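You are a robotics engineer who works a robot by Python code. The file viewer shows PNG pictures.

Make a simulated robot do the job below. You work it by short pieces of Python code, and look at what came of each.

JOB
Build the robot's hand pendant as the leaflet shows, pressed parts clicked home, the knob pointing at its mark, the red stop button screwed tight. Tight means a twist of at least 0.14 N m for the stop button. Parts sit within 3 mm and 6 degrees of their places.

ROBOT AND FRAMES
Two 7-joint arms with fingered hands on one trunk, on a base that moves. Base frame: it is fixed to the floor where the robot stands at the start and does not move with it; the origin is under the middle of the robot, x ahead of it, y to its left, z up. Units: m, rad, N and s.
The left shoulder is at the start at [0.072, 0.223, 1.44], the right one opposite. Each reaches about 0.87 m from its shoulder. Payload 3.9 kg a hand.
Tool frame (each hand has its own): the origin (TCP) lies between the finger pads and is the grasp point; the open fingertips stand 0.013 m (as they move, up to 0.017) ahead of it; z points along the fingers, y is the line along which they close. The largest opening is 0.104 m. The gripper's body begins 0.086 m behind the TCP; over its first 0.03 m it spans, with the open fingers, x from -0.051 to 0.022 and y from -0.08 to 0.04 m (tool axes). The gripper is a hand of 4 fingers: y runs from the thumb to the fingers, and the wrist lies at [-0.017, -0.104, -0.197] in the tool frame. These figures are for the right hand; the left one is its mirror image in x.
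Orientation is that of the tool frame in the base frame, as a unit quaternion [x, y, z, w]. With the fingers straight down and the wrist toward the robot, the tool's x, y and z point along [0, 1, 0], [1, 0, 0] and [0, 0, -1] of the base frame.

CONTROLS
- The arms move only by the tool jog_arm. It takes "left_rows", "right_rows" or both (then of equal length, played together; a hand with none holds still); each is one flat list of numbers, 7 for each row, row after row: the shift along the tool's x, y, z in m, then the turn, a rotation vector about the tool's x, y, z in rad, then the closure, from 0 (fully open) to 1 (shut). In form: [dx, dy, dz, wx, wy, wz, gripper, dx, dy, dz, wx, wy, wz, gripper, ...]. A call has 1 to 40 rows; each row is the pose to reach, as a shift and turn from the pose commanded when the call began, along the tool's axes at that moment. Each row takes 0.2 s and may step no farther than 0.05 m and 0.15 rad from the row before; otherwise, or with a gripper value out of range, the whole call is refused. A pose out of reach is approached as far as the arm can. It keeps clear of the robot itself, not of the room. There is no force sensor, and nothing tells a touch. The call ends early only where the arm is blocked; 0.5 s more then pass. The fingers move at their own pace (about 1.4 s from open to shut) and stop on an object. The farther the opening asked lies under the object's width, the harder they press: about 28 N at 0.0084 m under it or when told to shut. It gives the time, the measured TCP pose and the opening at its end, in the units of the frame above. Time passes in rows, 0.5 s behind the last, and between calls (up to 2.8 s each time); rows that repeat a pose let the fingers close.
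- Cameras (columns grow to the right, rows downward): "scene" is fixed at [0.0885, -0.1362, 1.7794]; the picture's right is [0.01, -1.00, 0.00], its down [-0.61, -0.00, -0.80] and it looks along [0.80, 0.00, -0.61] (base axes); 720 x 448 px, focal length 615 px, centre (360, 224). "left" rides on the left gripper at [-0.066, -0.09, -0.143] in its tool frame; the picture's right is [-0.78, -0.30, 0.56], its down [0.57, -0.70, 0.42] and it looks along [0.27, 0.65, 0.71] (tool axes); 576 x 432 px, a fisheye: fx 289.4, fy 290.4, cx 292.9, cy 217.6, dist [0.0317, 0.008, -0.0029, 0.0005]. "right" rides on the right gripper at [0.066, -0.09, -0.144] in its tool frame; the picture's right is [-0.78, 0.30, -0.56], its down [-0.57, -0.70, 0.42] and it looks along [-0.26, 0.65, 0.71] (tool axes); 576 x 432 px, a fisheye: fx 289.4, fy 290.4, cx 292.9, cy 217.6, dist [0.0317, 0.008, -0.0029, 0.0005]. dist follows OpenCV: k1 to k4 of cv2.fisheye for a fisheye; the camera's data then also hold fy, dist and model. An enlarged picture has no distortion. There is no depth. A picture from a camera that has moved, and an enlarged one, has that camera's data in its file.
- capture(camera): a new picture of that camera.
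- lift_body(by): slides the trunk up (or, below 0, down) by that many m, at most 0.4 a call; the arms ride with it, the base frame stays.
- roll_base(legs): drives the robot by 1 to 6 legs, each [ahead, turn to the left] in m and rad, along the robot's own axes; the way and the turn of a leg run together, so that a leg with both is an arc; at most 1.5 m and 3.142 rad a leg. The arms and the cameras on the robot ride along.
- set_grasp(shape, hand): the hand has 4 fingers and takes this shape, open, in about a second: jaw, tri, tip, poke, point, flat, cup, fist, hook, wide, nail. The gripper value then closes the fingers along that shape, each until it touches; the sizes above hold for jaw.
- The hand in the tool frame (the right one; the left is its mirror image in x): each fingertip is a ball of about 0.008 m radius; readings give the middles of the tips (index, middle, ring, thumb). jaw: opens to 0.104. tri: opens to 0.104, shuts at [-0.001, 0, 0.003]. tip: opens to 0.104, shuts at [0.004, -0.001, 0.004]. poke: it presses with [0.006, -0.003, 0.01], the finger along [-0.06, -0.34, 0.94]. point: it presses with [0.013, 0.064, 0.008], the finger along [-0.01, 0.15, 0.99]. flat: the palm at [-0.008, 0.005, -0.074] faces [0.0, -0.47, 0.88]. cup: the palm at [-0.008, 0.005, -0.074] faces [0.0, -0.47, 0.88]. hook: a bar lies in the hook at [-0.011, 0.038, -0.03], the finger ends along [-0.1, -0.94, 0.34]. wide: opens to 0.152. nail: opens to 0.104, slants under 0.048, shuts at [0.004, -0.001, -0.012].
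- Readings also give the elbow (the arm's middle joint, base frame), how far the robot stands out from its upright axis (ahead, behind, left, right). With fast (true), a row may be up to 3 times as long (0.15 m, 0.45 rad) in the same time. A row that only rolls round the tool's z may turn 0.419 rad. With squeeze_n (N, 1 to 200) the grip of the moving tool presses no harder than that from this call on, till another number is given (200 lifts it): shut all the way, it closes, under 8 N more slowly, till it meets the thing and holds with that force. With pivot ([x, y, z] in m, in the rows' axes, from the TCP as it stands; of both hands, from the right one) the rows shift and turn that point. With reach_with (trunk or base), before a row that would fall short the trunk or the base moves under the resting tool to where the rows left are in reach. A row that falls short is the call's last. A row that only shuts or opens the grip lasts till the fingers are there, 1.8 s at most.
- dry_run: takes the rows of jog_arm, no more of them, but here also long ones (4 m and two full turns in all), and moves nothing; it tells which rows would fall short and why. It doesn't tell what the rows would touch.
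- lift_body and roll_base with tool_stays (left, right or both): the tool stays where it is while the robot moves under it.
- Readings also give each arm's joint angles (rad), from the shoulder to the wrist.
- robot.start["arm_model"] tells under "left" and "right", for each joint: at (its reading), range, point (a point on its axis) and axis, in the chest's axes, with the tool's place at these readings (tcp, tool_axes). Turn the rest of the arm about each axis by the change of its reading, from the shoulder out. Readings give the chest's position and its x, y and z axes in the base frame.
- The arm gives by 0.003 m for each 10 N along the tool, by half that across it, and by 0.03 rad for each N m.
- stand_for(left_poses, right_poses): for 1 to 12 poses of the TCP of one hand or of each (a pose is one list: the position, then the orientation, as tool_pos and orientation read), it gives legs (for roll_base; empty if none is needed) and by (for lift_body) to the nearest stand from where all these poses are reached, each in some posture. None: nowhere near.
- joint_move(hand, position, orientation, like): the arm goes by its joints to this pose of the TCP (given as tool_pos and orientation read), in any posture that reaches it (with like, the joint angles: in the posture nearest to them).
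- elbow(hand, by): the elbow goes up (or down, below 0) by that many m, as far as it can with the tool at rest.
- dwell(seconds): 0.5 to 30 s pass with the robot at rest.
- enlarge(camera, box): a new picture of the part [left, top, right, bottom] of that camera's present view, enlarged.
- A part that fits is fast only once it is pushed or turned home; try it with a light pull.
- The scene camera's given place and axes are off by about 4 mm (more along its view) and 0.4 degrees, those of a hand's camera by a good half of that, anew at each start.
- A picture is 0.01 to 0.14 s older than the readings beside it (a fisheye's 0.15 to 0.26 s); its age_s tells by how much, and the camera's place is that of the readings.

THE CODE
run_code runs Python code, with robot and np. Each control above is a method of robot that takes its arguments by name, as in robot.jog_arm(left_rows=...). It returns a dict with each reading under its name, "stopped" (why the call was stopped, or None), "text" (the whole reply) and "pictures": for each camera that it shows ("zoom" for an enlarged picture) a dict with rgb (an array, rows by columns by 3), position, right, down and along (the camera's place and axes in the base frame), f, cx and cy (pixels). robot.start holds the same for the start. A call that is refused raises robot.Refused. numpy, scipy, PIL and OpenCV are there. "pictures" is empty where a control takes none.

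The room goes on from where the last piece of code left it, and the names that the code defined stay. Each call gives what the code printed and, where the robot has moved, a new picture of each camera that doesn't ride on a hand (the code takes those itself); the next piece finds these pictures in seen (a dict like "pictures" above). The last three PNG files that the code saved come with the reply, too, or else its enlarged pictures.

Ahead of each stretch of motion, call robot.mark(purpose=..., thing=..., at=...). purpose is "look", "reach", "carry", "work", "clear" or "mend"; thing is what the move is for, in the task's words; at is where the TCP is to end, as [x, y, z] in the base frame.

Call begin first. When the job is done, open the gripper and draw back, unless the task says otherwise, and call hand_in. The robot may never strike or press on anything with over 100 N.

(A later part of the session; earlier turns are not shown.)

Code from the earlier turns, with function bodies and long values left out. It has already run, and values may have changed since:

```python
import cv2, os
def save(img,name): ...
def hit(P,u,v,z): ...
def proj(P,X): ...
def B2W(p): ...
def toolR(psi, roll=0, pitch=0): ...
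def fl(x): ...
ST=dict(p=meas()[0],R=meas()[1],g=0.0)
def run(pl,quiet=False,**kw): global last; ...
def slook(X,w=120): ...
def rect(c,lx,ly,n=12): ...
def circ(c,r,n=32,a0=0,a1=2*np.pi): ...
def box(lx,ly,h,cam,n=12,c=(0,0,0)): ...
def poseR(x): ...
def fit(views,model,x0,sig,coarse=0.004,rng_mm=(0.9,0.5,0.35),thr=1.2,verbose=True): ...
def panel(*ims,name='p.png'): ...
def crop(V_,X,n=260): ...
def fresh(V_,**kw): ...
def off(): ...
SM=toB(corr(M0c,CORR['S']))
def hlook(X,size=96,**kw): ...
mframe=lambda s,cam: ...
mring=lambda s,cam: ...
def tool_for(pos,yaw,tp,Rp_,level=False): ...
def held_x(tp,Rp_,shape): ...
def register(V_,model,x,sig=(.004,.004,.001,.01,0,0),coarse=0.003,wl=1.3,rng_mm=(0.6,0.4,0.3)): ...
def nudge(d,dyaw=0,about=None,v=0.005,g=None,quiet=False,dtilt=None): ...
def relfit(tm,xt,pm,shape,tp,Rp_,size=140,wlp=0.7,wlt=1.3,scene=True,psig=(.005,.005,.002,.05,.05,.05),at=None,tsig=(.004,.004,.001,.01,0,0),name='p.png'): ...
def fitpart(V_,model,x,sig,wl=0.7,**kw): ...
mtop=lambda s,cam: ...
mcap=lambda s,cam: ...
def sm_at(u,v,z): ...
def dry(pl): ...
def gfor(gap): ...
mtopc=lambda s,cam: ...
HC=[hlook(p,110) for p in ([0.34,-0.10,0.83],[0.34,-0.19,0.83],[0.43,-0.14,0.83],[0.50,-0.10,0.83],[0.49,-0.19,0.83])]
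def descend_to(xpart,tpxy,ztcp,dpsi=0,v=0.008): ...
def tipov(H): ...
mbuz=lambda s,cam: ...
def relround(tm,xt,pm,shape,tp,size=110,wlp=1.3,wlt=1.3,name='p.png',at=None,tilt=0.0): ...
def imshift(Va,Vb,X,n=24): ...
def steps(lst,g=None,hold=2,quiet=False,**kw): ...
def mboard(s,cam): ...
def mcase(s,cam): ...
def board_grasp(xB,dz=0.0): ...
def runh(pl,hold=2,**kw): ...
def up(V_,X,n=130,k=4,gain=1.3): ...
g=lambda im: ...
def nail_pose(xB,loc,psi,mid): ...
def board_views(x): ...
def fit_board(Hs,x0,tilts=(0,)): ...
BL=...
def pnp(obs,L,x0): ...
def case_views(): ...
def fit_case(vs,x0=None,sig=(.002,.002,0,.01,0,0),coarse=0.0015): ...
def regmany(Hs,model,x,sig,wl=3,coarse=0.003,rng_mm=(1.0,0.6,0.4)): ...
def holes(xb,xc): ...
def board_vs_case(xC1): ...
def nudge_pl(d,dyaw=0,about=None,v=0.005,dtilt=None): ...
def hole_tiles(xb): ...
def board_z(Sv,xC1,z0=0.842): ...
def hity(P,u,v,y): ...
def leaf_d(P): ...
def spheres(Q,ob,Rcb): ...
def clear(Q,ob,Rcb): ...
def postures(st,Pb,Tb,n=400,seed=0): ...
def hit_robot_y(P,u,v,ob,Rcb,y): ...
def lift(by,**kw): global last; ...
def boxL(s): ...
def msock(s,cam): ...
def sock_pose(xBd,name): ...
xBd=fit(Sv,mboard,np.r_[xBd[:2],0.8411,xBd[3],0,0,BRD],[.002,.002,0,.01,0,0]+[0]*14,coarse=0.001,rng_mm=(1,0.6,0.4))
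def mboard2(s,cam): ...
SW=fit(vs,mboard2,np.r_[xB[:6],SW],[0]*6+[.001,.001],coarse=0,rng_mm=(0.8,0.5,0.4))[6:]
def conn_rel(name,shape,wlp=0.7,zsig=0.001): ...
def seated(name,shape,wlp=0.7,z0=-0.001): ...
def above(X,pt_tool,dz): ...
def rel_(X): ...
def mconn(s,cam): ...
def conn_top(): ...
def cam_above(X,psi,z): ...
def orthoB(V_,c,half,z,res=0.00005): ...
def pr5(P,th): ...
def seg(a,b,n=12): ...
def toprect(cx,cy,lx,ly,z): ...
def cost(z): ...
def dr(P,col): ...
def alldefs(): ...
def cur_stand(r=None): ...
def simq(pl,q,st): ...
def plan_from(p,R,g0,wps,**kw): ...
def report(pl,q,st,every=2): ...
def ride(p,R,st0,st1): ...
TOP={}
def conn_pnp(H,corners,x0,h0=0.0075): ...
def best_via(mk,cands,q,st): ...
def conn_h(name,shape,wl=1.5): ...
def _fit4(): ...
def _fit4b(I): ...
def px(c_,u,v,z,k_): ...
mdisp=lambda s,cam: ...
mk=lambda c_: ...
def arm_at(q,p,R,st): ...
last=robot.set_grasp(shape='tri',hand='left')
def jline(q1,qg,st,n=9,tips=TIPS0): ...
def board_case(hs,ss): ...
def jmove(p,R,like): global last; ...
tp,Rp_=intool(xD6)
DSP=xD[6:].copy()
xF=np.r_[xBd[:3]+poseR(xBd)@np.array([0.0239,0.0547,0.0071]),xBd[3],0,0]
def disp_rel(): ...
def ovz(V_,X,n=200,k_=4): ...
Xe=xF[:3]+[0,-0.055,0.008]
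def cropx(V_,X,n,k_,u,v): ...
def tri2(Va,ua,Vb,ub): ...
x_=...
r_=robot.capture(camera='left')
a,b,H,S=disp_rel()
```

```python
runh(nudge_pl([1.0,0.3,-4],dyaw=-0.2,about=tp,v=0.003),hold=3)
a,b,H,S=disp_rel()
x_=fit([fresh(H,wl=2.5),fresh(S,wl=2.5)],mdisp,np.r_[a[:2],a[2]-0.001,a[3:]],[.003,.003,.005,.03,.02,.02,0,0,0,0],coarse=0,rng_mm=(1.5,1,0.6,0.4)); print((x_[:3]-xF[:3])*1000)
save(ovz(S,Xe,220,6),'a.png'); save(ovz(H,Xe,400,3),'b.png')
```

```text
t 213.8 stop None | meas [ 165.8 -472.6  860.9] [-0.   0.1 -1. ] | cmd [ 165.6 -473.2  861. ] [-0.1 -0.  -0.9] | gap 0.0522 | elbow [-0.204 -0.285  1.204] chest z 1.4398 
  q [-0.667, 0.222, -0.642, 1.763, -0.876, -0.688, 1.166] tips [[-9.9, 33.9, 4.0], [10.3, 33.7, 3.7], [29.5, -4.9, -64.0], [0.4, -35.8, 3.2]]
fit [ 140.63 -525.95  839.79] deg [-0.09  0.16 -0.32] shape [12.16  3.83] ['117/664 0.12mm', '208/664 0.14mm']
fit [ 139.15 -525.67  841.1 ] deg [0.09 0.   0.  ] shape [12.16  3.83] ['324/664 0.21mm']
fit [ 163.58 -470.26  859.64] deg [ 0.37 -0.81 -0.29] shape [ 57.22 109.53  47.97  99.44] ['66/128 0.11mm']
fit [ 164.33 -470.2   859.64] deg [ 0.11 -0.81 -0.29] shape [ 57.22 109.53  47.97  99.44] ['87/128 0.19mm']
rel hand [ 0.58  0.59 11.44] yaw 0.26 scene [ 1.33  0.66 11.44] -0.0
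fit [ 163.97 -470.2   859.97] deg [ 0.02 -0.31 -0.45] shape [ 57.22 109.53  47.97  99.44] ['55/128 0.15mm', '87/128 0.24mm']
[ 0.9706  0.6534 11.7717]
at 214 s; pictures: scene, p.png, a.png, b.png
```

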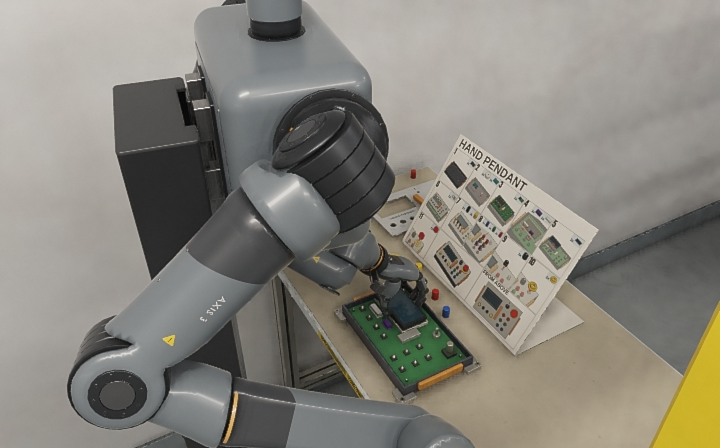

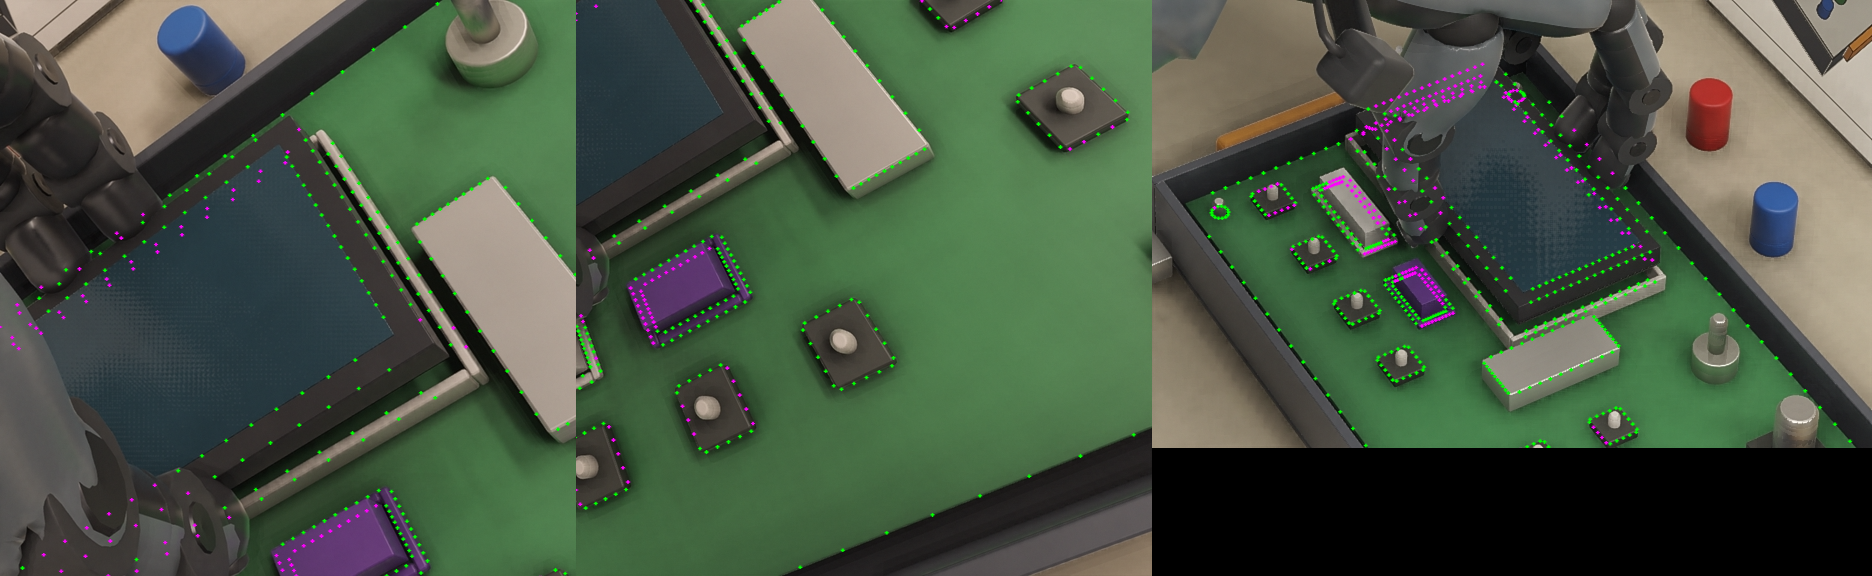

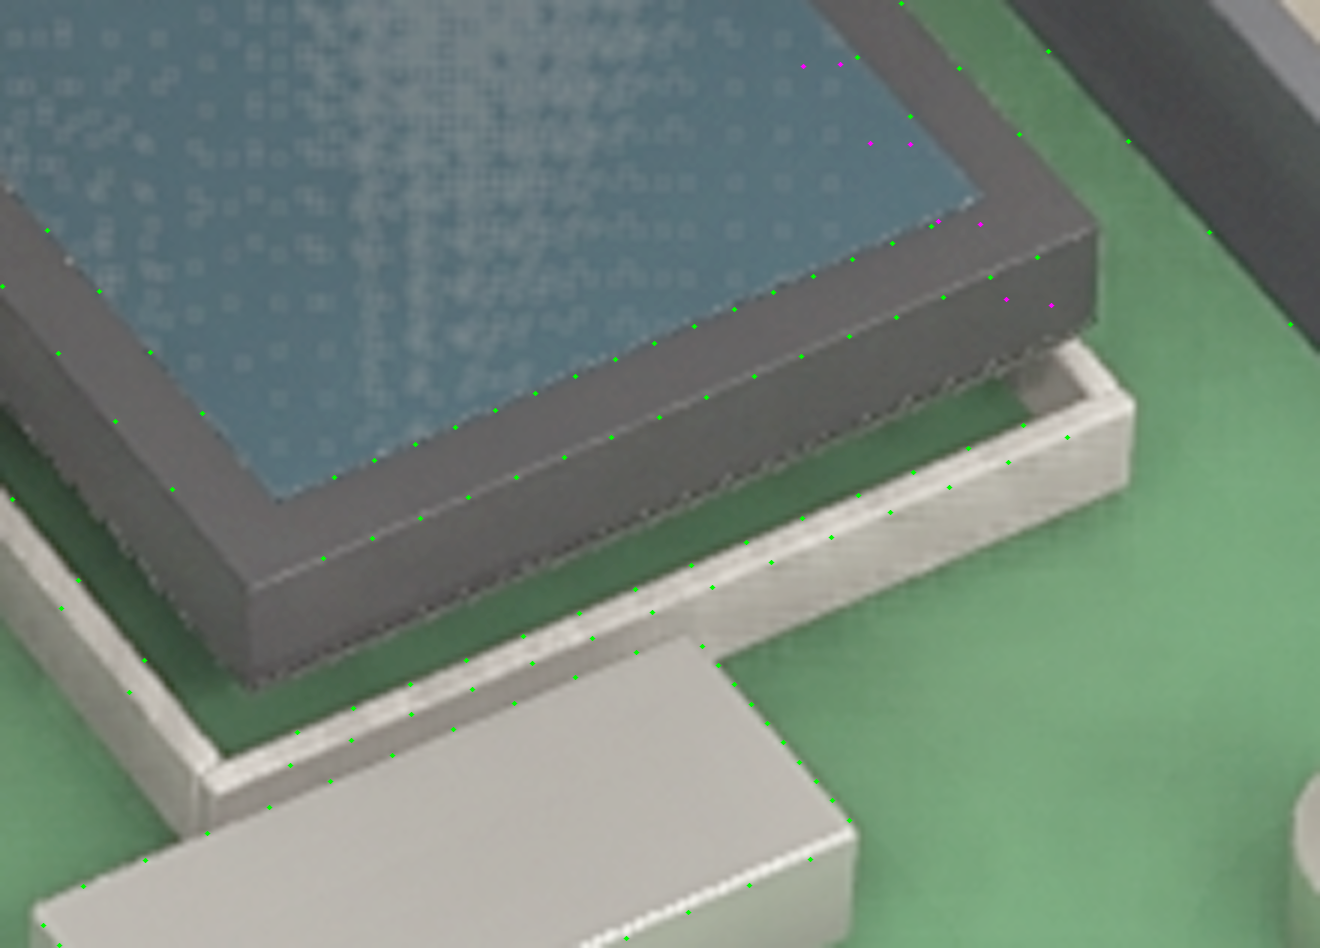

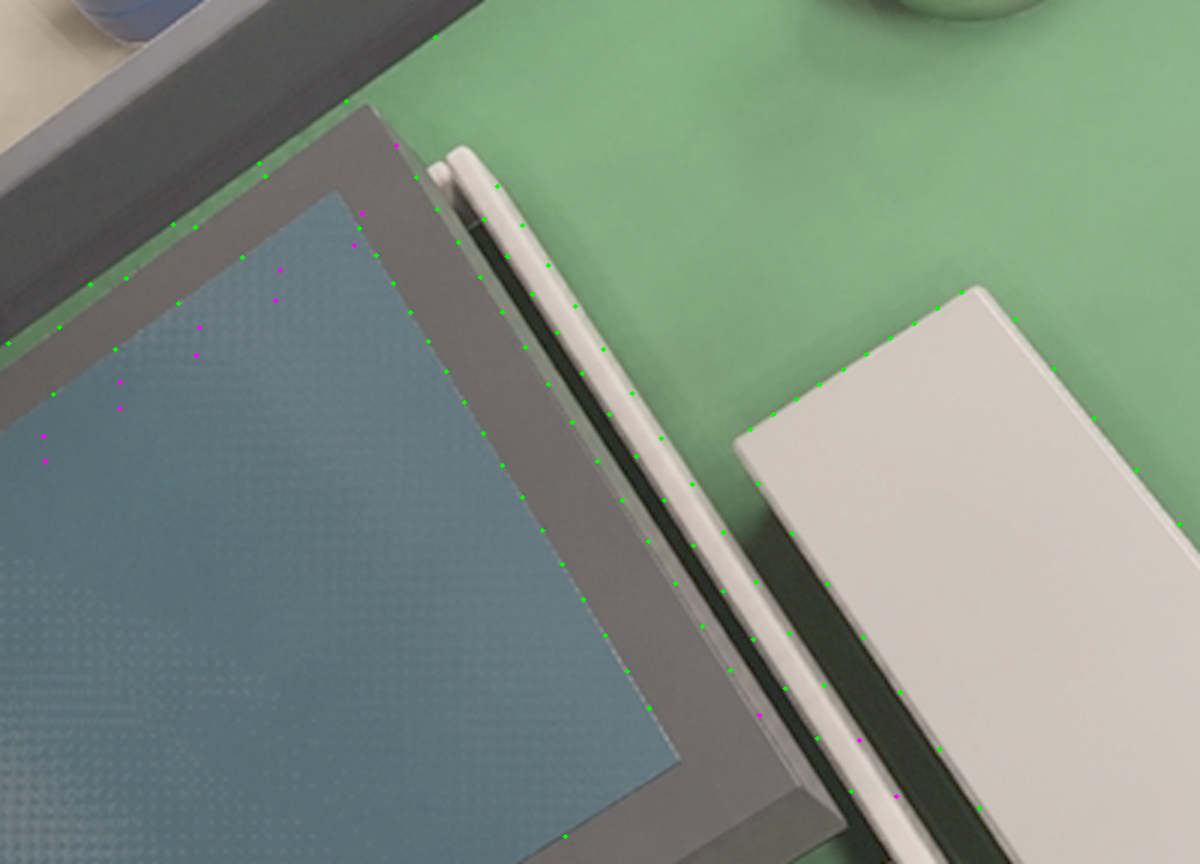

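```python
steps([[-0.7,-0.5,-1.5],[-0.9,-0.6,-3],[-0.9,-0.6,-4.6]],hold=2)
a,b,H,S=disp_rel()
x_=fit([fresh(H,wl=2.5),fresh(S,wl=2.5)],mdisp,np.r_[a[:2],a[2],a[3:]],[.003,.003,.005,.03,.02,.02,0,0,0,0],coarse=0,rng_mm=(1.5,1,0.6,0.4)); print((x_[:3]-xF[:3])*1000)
S.pop('ov'); save(ovz(S,xF[:3]+[-0.01,0,0],420,3),'a.png')
```

```text
t 215.0 stop None | meas [ 166.3 -473.4  858.1] [-0.  -0.  -0.9] | cmd [ 164.7 -473.8  856.4] [-0.1 -0.  -0.9] | gap 0.0522 | elbow [-0.203 -0.289  1.2  ] chest z 1.4398 
  q [-0.665, 0.216, -0.639, 1.745, -0.887, -0.677, 1.178] tips [[-9.9, 33.9, 4.0], [10.3, 33.7, 3.7], [29.5, -4.9, -64.0], [0.4, -35.8, 3.2]]
fit [ 141.33 -526.52  839.85] deg [-0.06 -0.23  0.  ] shape [12.16  3.83] ['118/664 0.12mm', '192/664 0.14mm']
fit [ 139.11 -525.53  841.1 ] deg [0.12 0.   0.  ] shape [12.16  3.83] ['335/664 0.20mm']
fit [ 162.63 -470.6   857.29] deg [ 0.17 -0.32 -0.1 ] shape [ 57.22 109.53  47.97  99.44] ['66/128 0.13mm']
fit [ 162.58 -471.77  857.29] deg [ 0.07 -0.32 -0.1 ] shape [ 57.22 109.53  47.97  99.44] ['89/128 0.18mm']
rel hand [-0.37  0.26  9.09] yaw 0.06 scene [-0.42 -0.91  9.09] -0.04
fit [ 163.11 -470.44  856.4 ] deg [ 0.58  0.52 -0.68] shape [ 57.22 109.53  47.97  99.44] ['60/128 0.11mm', '86/128 0.17mm']
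[0.1137 0.4153 8.2019]
at 215 s; pictures: scene, p.png, a.png
```

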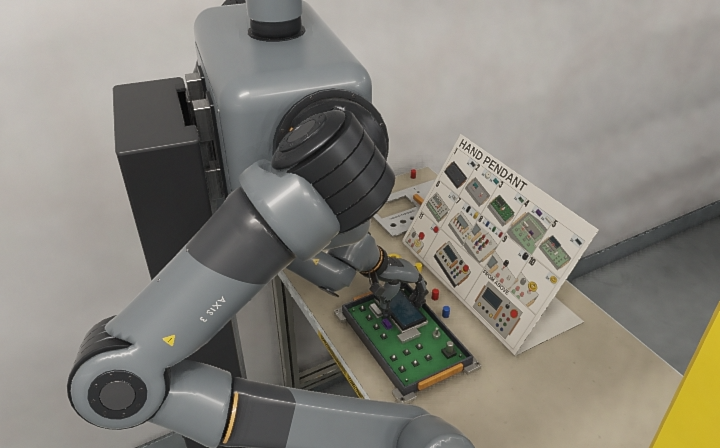

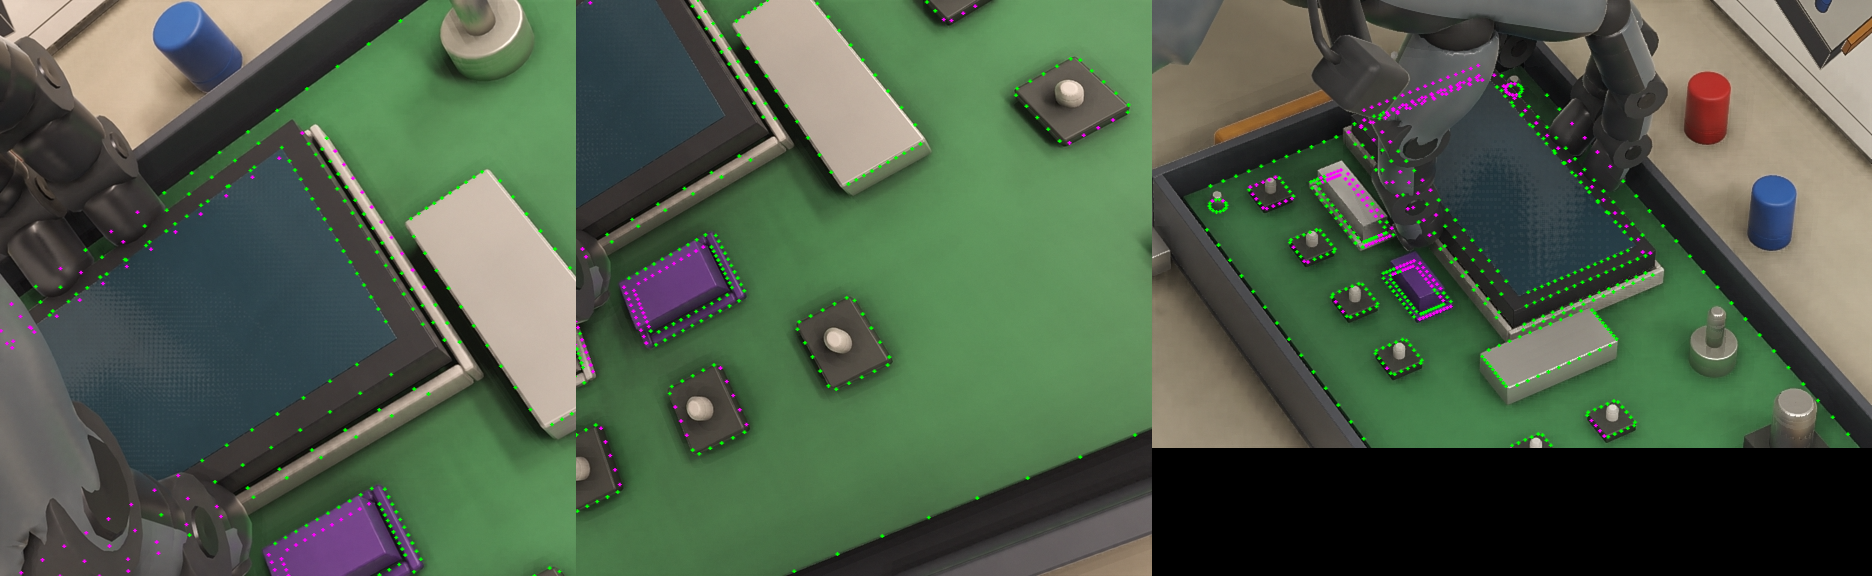

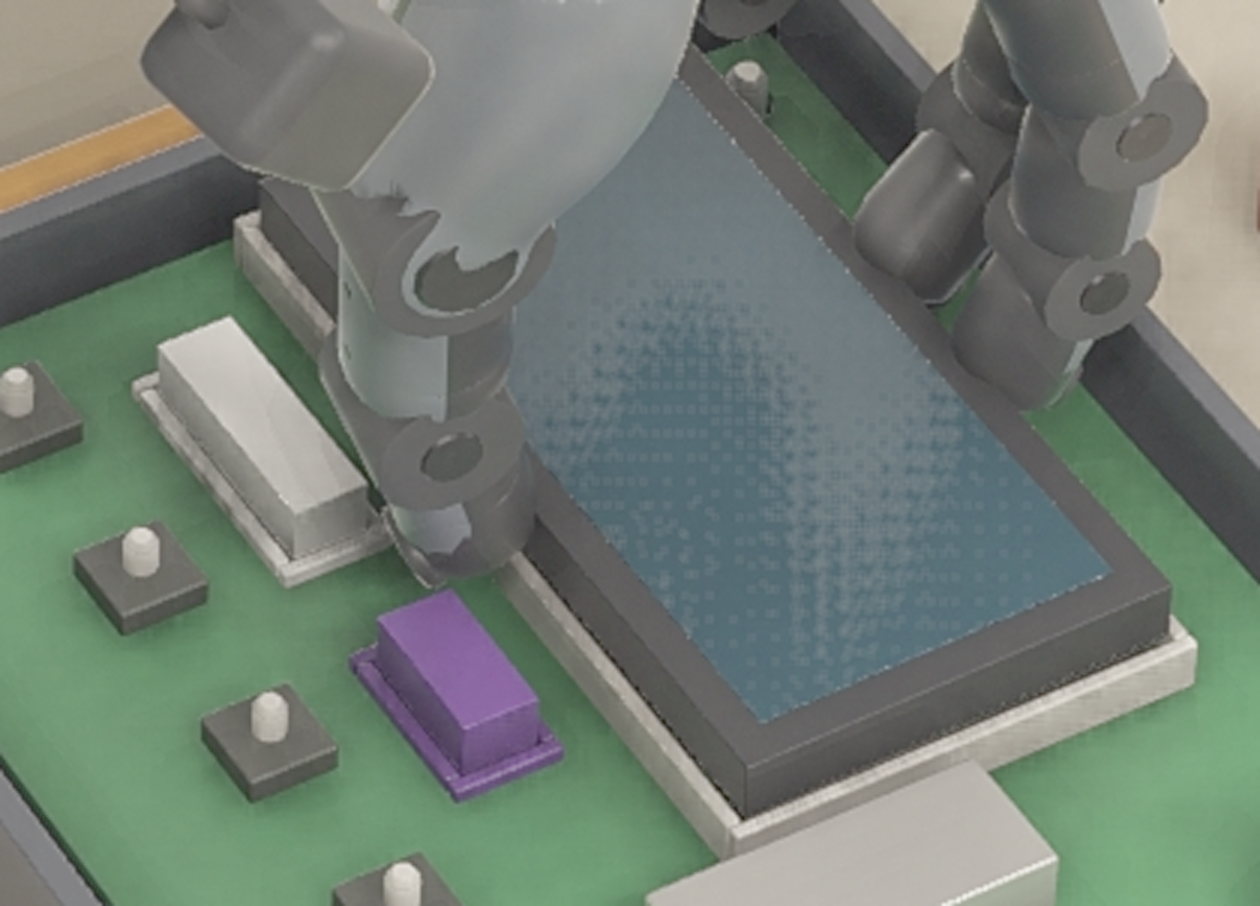

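```python
robot.mark(purpose='work',thing='display',at=fl(B2W([0.165,-0.4725,0.863])))
p0=ST['p'].copy(); R0_=ST['R']; go=gfor(0.063)
run([(p0+[0,0,0.001],R0_,1),(p0+[0,0,0.001],R0_,go)],quiet=True)
Rn=toolR(0,0,0)
run([(p0+[0,0,0.006],R0_,go),(p0+[0,0.0005,0.014],R0_,go),(p0+[0,0.001,0.018],Rn,go),(p0+[0,0.001,0.018],Rn,1.0)],squeeze_n=200)
def disp_h():
    xb_=np.r_[xBd[:6],SW]
    S=regmany([slook(xF[:3]+[-0.01,-0.02,0])],mboard2,xb_,(.001,.001,0,.002,0,0),wl=1.3,coarse=0.001)[0][0]
    Hs=[hlook(xF[:3]+[0,-0.035,0],170),hlook(xF[:3]+[-0.05,-0.05,-0.008],170)]
    H=regmany(Hs,mboard2,xb_,(.003,.003,.001,.004,.003,.003),wl=1.3,coarse=0.004,rng_mm=(1.0,0.6,0.4,0.3))[0][0]
    best=None
    for z in(0.005,0.0065,0.008):
        Q=[fresh(H,wl=2.5),fresh(S,wl=2.5)]
        x=fit(Q,mdisp,np.r_[xF[:2],xF[2]+z,xF[3],0,0,DSP],[.0005,.0005,.003,.005,.02,.02,0,0,0,0],coarse=0,rng_mm=(1.2,0.8,0.5,0.4),verbose=False)
        n_=sum(q['ov'][-1][1].sum() for q in Q)
        if best is None or n_>best[0]: best=(n_,x,Q)
    n_,x,Q=best; print('display rel frame',((x[:3]-xF[:3])*1000).round(2),np.degrees(x[3:6]).round(2),n_)
    S.pop('ov'); save(ovz(S,xF[:3]+[-0.01,0,0],420,3),'a.png'); return x
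x_=disp_h()
```

```text
t 220.1 stop None | meas [ 164.2 -473.8  873.9] [-0.  -0.1  0.1] | cmd [ 164.7 -472.8  874.4] [0. 0. 0.] | gap 0.0 | elbow [-0.205 -0.284  1.207] chest z 1.4398 
  q [-0.677, 0.234, -0.653, 1.824, -0.813, -0.73, 1.103] tips [[-7.5, 3.9, 4.0], [12.2, 3.0, 4.0], [29.4, -7.2, -54.3], [-0.3, -6.5, 3.1]]
fit [ 139.09 -525.53  841.1 ] deg [0.14 0.   0.  ] shape [12.16  3.83] ['345/664 0.20mm']
fit [ 140.14 -527.23  839.33] deg [-0.03 -0.11 -0.11] shape [12.16  3.83] ['187/664 0.12mm', '241/664 0.16mm']
display rel frame [ 0.13 -0.03  7.42] [ 0.4   0.3  -0.06] 170
at 220 s; pictures: scene, a.png
```

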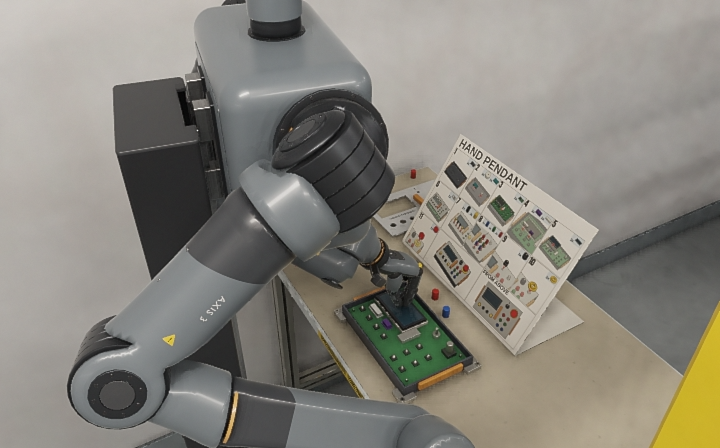

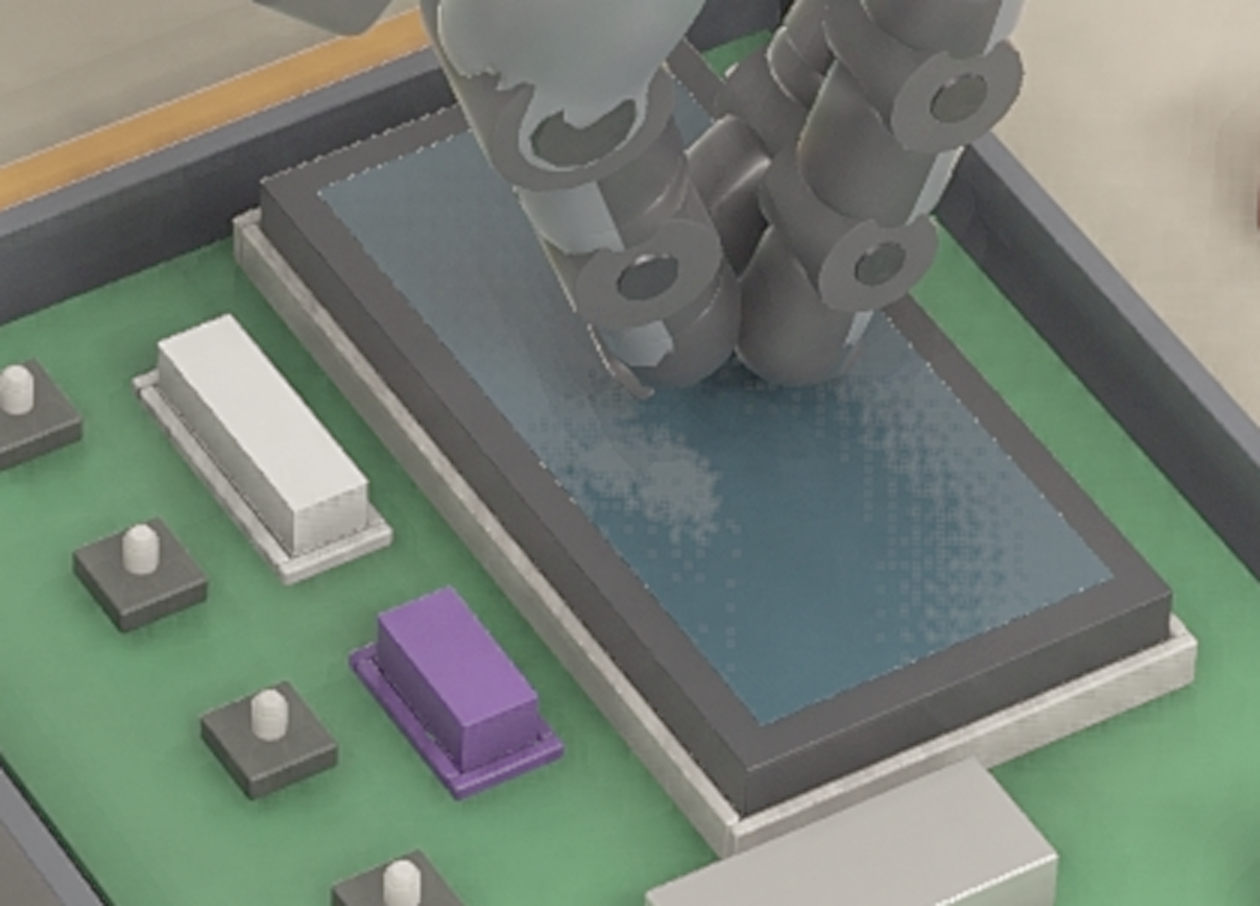

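```python
steps([[0,0,-5],[0,0,-9],[0,0,-12],[0,0,-15],[0,0,-17.5]],hold=2)
x_=disp_h()
```

```text
t 221.6 stop None | meas [ 167.7 -472.5  866.8] [-0.  -0.7 -0.8] | cmd [ 164.7 -472.8  856.9] [0. 0. 0.] | gap 0.0 | elbow [-0.202 -0.284  1.203] chest z 1.4403 
  q [-0.667, 0.225, -0.639, 1.784, -0.836, -0.688, 1.134] tips [[-7.2, 2.5, 3.1], [11.0, -0.1, 1.8], [29.8, -3.8, -65.2], [0.8, -4.3, 1.9]]
fit [ 139.08 -525.57  841.1 ] deg [0.14 0.   0.  ] shape [12.16  3.83] ['345/664 0.20mm']
fit [ 140.89 -526.96  839.49] deg [ 0.05 -0.17 -0.2 ] shape [12.16  3.83] ['179/664 0.12mm', '208/664 0.15mm']
display rel frame [ 0.07 -0.05  7.45] [ 0.44  0.37 -0.06] 164
at 222 s; pictures: scene, a.png
```

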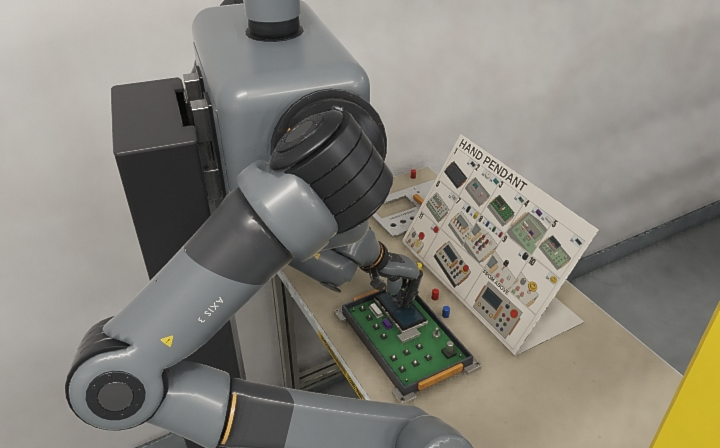

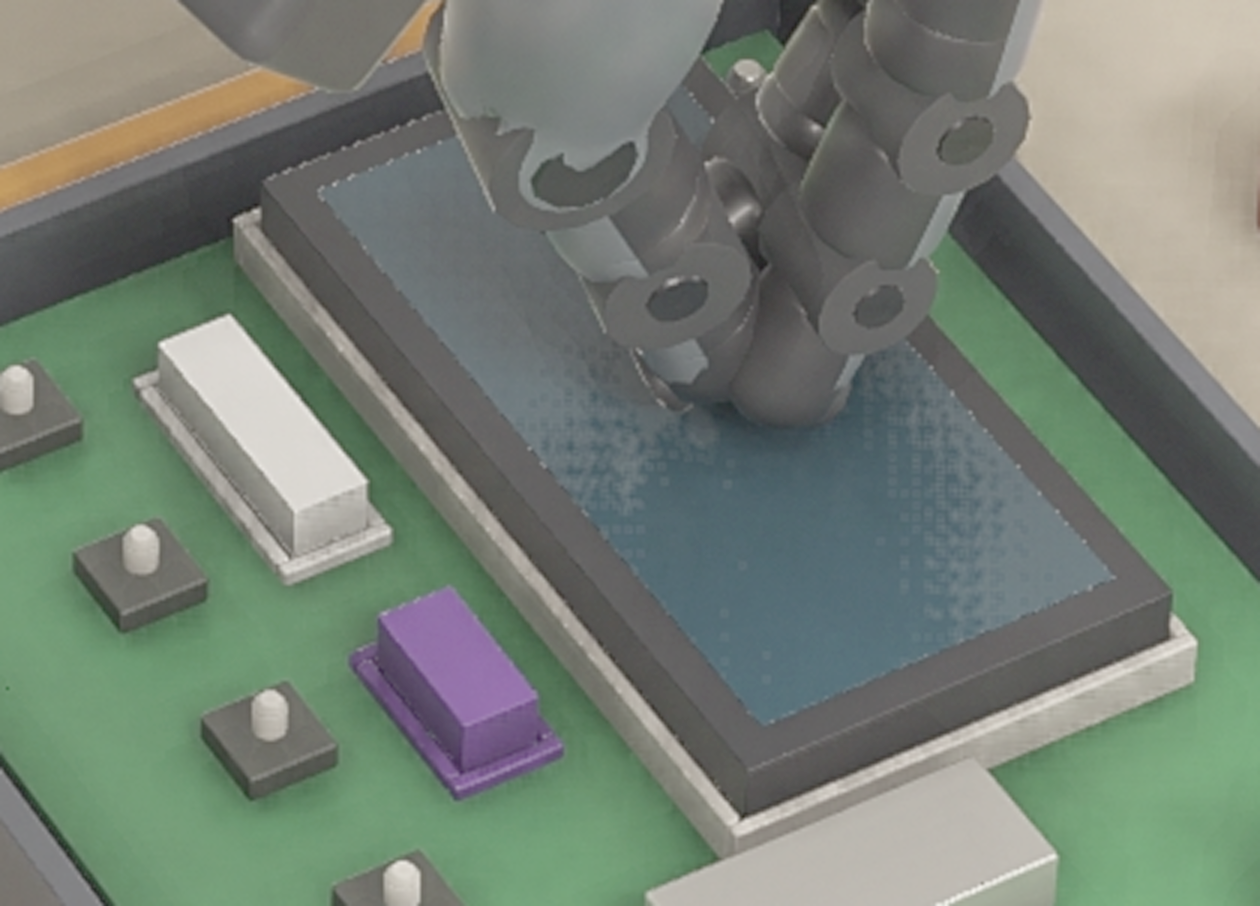

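```python
c_=crop(SM,np.array([0.40,-0.14,0.83]),620); save(g(cv2.resize(c_['rgb'],None,fx=2,fy=2,interpolation=cv2.INTER_CUBIC)),'a.png')
def orthomulti(Vs,c,half,z,res):
    xs=np.arange(half[0],-half[0],-res); ys=np.arange(half[1],-half[1],-res)
    X=np.array([c[0],c[1],z])+xs[:,None,None]*np.array([1,0,0])+ys[None,:,None]*np.array([0,1,0])
    out=np.zeros(X.shape,np.uint8); best=np.full(X.shape[:2],1e9)
    for V_ in Vs:
        uv=proj(V_,X).astype(np.float32); h,w=V_['rgb'].shape[:2]; d=np.maximum(np.abs(uv[...,0]-w/2)/(w/2),np.abs(uv[...,1]-h/2)/(h/2))
        m=(d<1)&(d<best); im=cv2.remap(V_['rgb'],uv[...,0],uv[...,1],cv2.INTER_CUBIC); out[m]=im[m]; best[m]=d[m]
    return out
CV=[TOP[n_] for n_ in('cov1','cov2','cov3','cov4','handle')]
o1=orthomulti(CV,(0.42,-0.14),(0.14,0.10),0.828,0.0002)
o2=orthomulti([SM],(0.42,-0.14),(0.14,0.10),0.829,0.0002)
save(g(np.hstack([o1,o2])),'b.png'); print(len(HC),HC[0]['position'],HC[0]['rd']['time_s'])
save(np.hstack([g(h['rgb']) for h in HC[:3]]),'z.png')
```

```text
5 [ 0.3147 -0.1501  1.0685] 45.4
at 222 s; pictures: a.png, b.png, z.png
```

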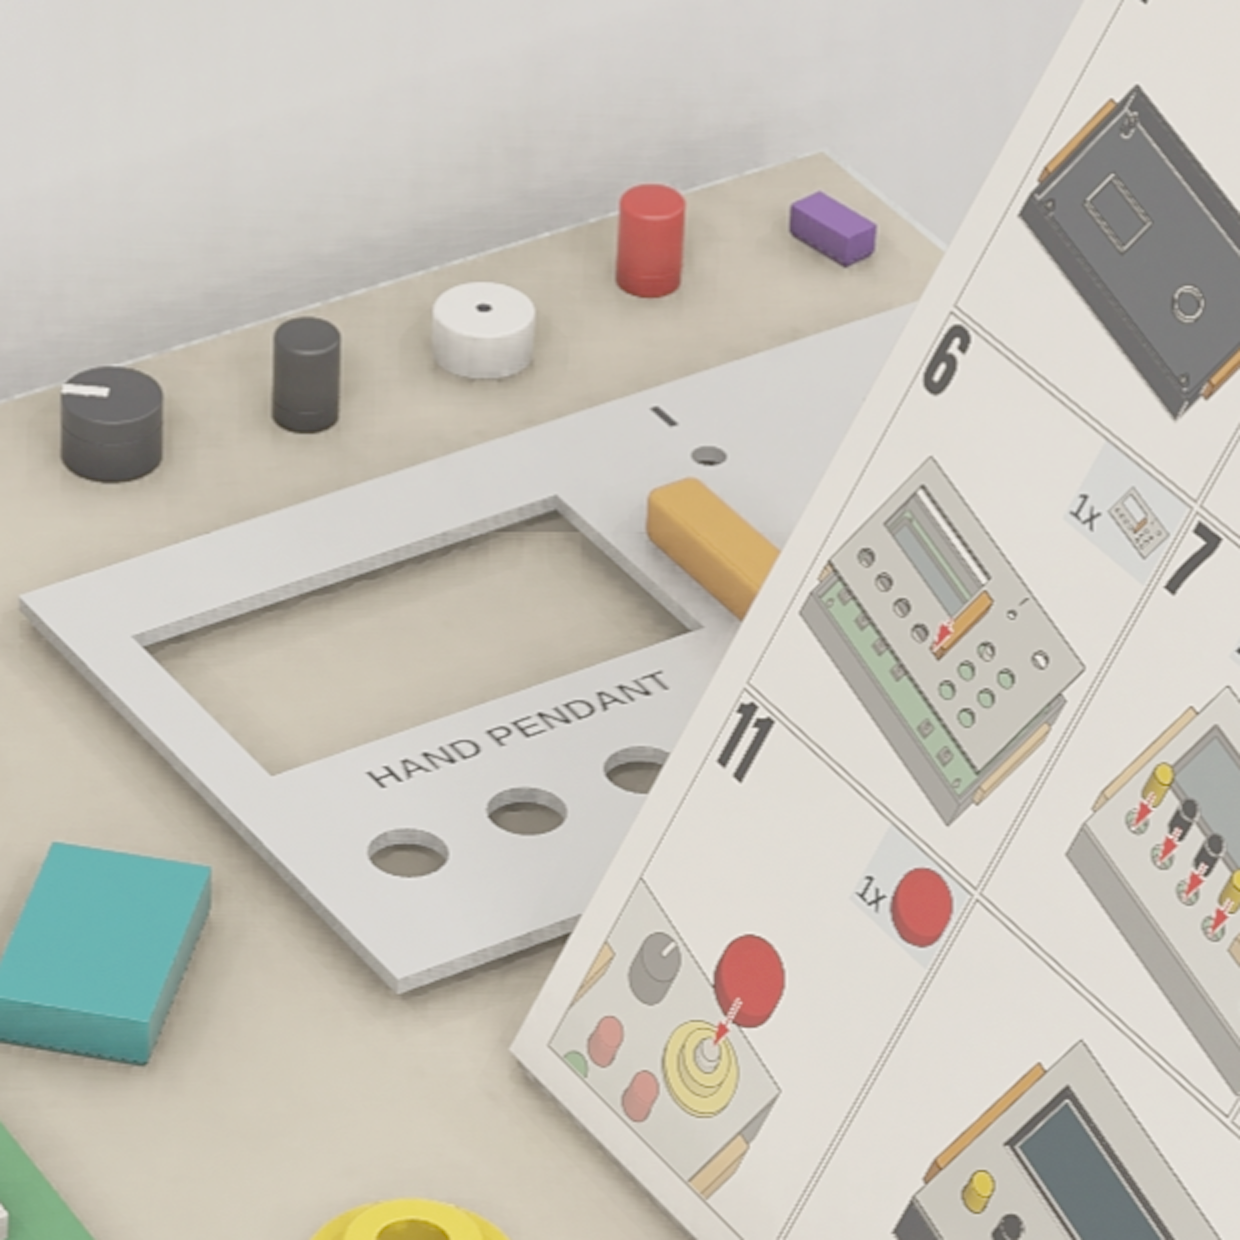

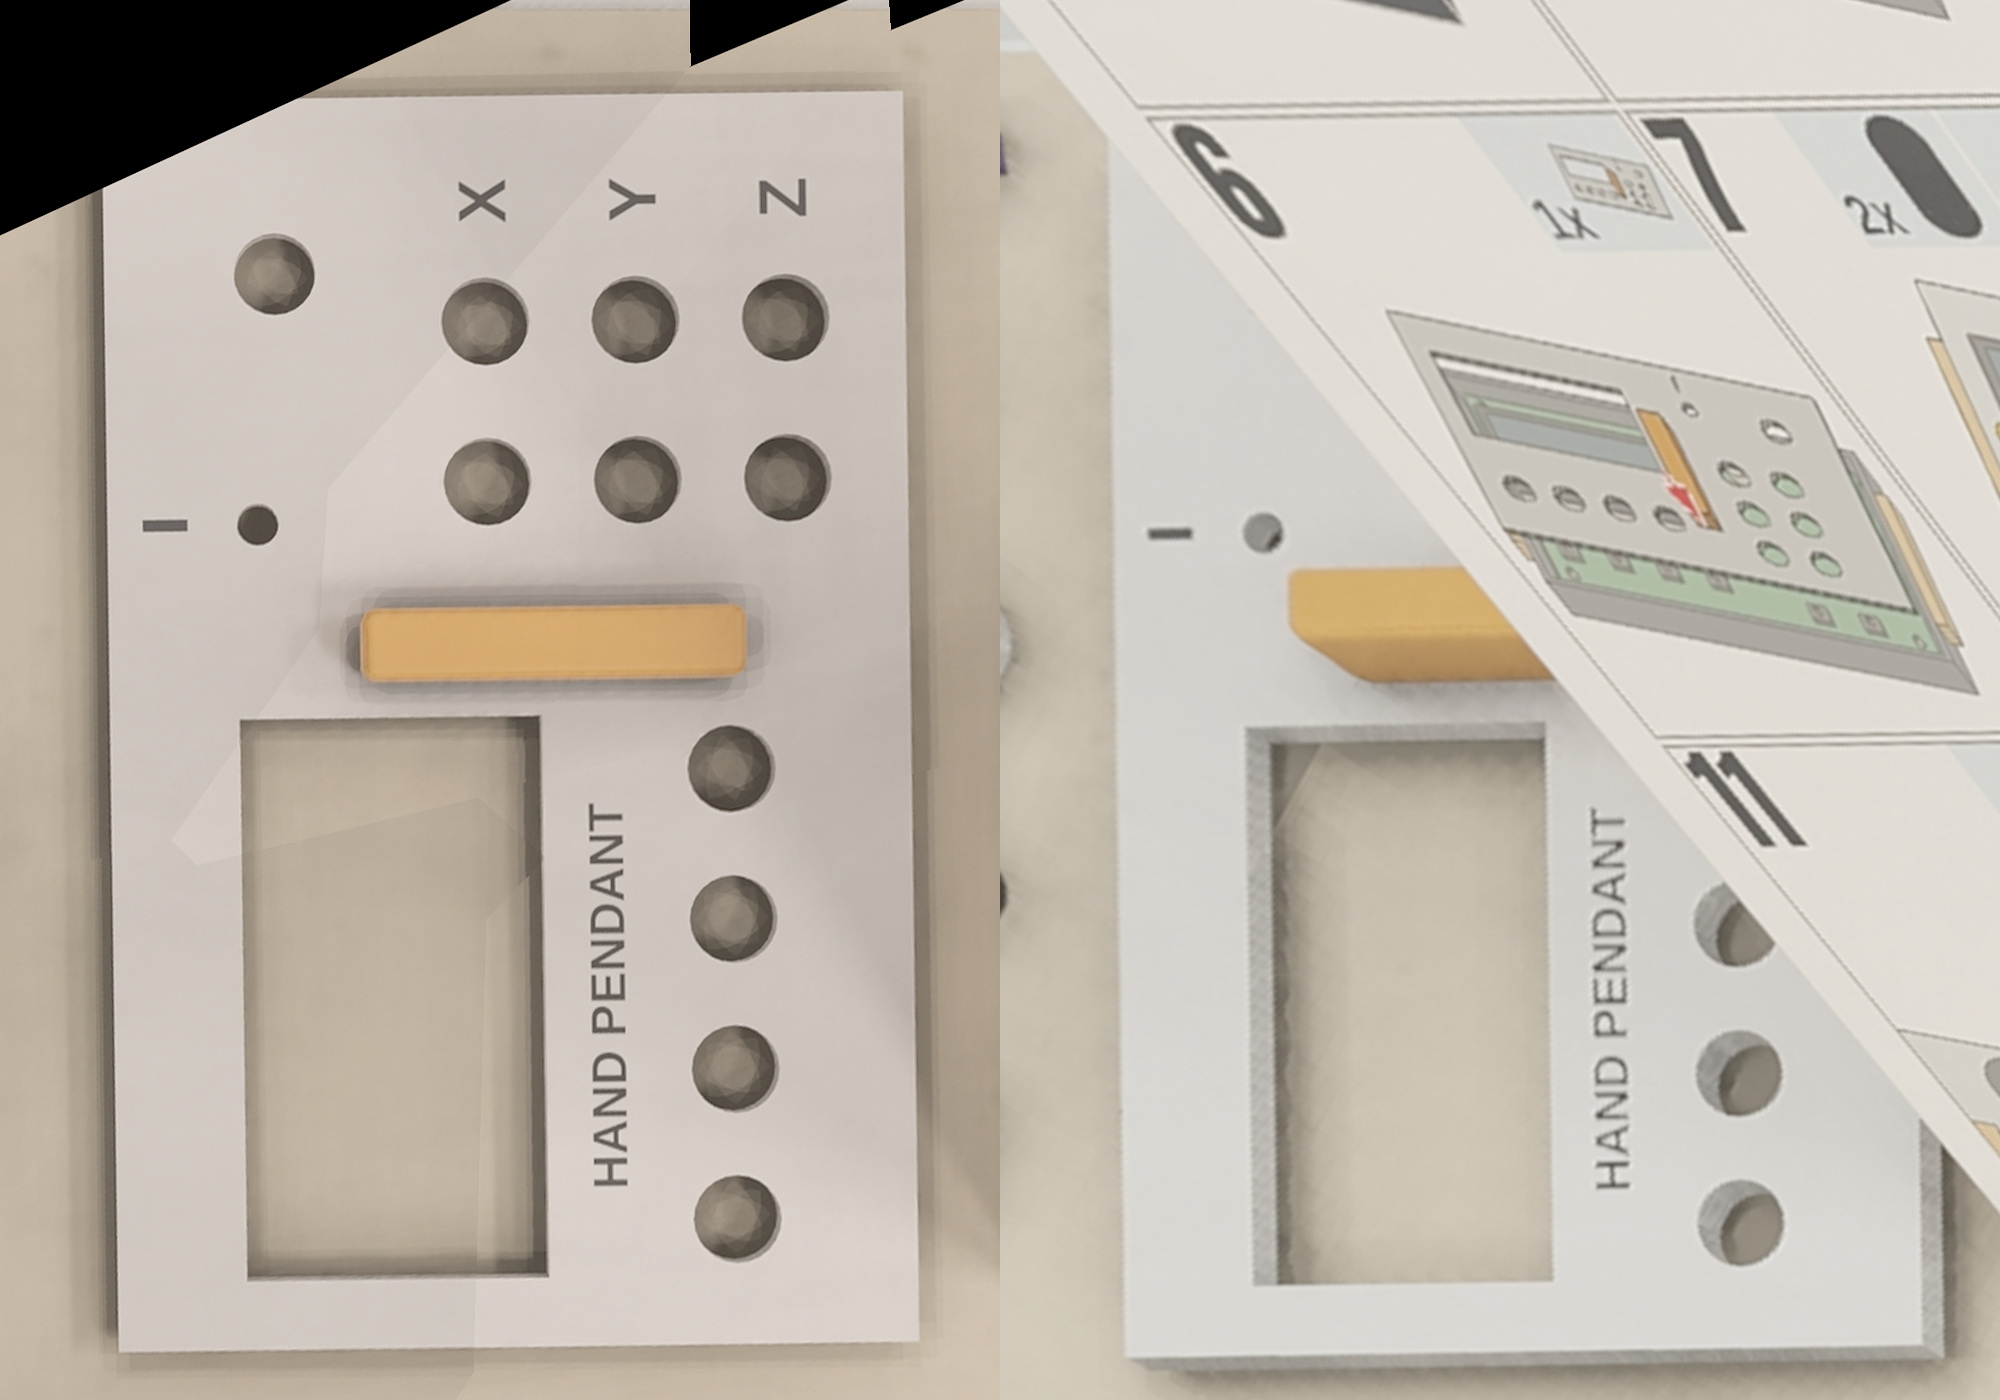

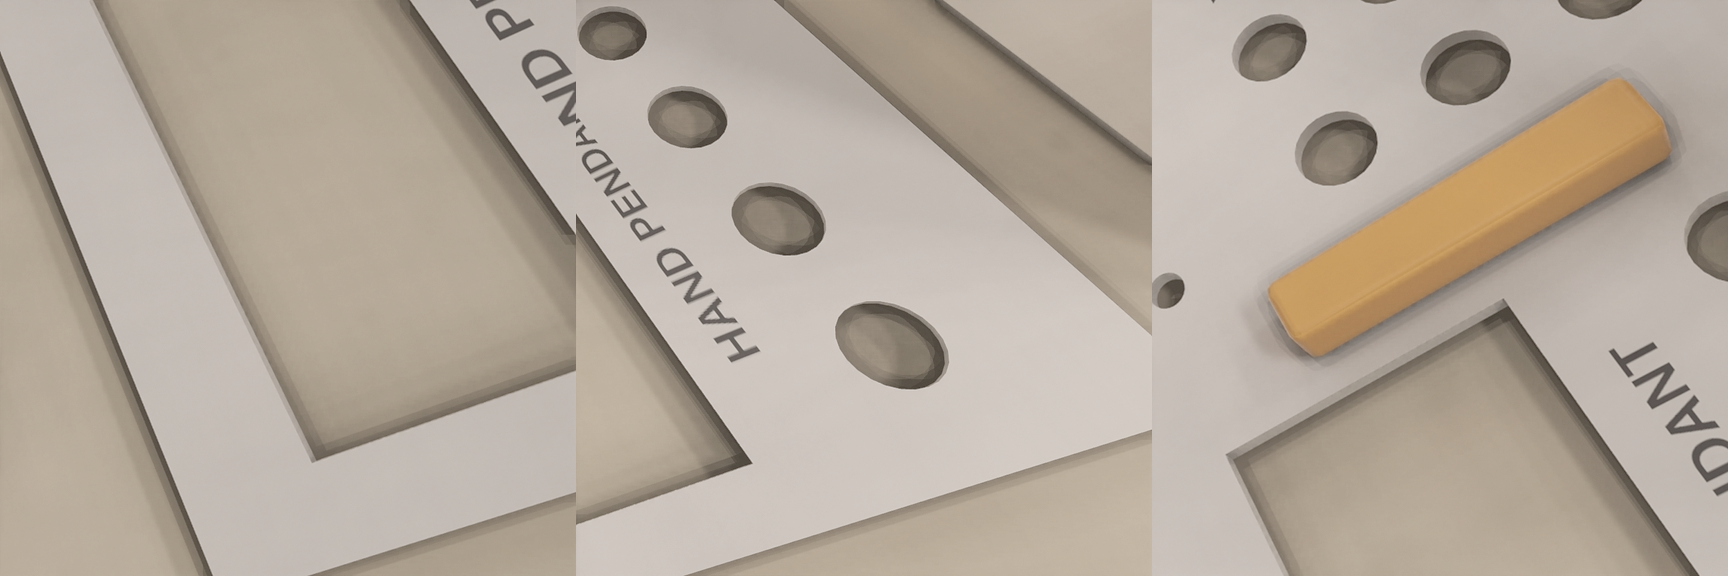

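```python
STEMS=('s1','s2','s3','s4','xL','xR','yL','yR','zL','zR')
def mcover(s,cam):
    lx,ly,wx,wy,wlx,wly,rh,rs,rk=s[:9]
    E=rect([0,0,0],lx,ly,30)+rect([wx,wy,0],wlx,wly,14)
    for n_ in STEMS: E.append(circ([BL[n_][0]/1000,BL[n_][1]/1000,0],rh,14))
    E.append(circ([BL['stud'][0]/1000,BL['stud'][1]/1000,0],rs,14)); E.append(circ([BL['shaft'][0]/1000,BL['shaft'][1]/1000,0],rk,10))
    return E
COV=np.array([0.160,0.250,0.0239,0.0547,0.060,0.112,0.0086,0.008,0.004])
Q=[fresh(v,wl=2.5) for v in CV]
xcv=fit(Q,mcover,np.r_[0.4156,-0.1423,0.828,np.radians(90.75),0,0,COV],[.003,.003,0,.02,0,0,.002,.002,.002,.002,.002,.002,.001,.001,.001],coarse=0.002,rng_mm=(1.5,0.8,0.5))
Qs=[fresh(crop(SM,np.array([0.37,-0.14,0.83]),520),wl=2.5)]
xcs=fit(Qs,mcover,np.r_[0.4145,-0.1435,0.829,xcv[3],0,0,xcv[6:]],[.003,.003,0,.02,0,0,0,0,0,0,0,0,0,0,0],coarse=0.002,rng_mm=(1.0,0.6,0.5))
Qh=[fresh(v,wl=2.5) for v in HC]
xch=fit(Qh,mcover,np.r_[0.418,-0.1435,0.828,xcv[3],0,0,xcv[6:]],[.003,.003,.003,.02,0,0,0,0,0,0,0,0,0,0,0],coarse=0.004,rng_mm=(1.5,0.8,0.5))
# handle, in the registered views
def regto(V_,xfrom,xto):
    R=poseR(xto)@poseR(xfrom).T; O=fresh(V_); O['position']=xto[:3]+R@(V_['position']-xfrom[:3])
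    for k_ in('right','down','along'): O[k_]=R@V_[k_]
    return O
x00=np.r_[0,0,0,0,0,0.]
Vs=[regto(TOP['handle'],xcv,x00),regto(HC[2],xch,x00),regto(Qs[0],xcs,x00)]
mhan=lambda s,cam:box(s[0],s[1],s[2],cam,12)
for v in Vs: v['wl']=0.5
xhn=fit(Vs,mhan,np.r_[-0.010,-0.0155,0,0,0,0,0.075,0.014,0.012],[.003,.003,0,0,0,0,.003,.002,.003],coarse=0.002,rng_mm=(1.5,1,0.6))
panel(Q[4],Qs[0],Vs[1],Vs[2])
```

```text
fit [ 415.86 -141.95  828.  ] deg [90.82  0.    0.  ] shape [160.11 250.2   24.05  55.03  60.11 112.15   8.55   8.     3.99] ['107/340 0.10mm', '96/340 0.14mm', '159/340 0.20mm', '154/340 0.20mm', '215/340 0.19mm']
fit [ 414.68 -143.12  829.  ] deg [90.72  0.    0.  ] shape [160.11 250.2   24.05  55.03  60.11 112.15   8.55   8.     3.99] ['200/340 0.24mm']
fit [ 415.92 -145.36  827.45] deg [90.97  0.    0.  ] shape [160.11 250.2   24.05  55.03  60.11 112.15   8.55   8.     3.99] ['16/340 0.19mm', '62/340 0.24mm', '36/340 0.12mm', '29/340 0.12mm', '47/340 0.13mm']
fit [ -7.63 -15.06   0.  ] deg [0. 0. 0.] shape [75.21 13.45 12.03] ['33/48 0.21mm', '32/60 0.08mm', '29/72 0.29mm']
at 222 s; pictures: none, as the robot has not moved
```

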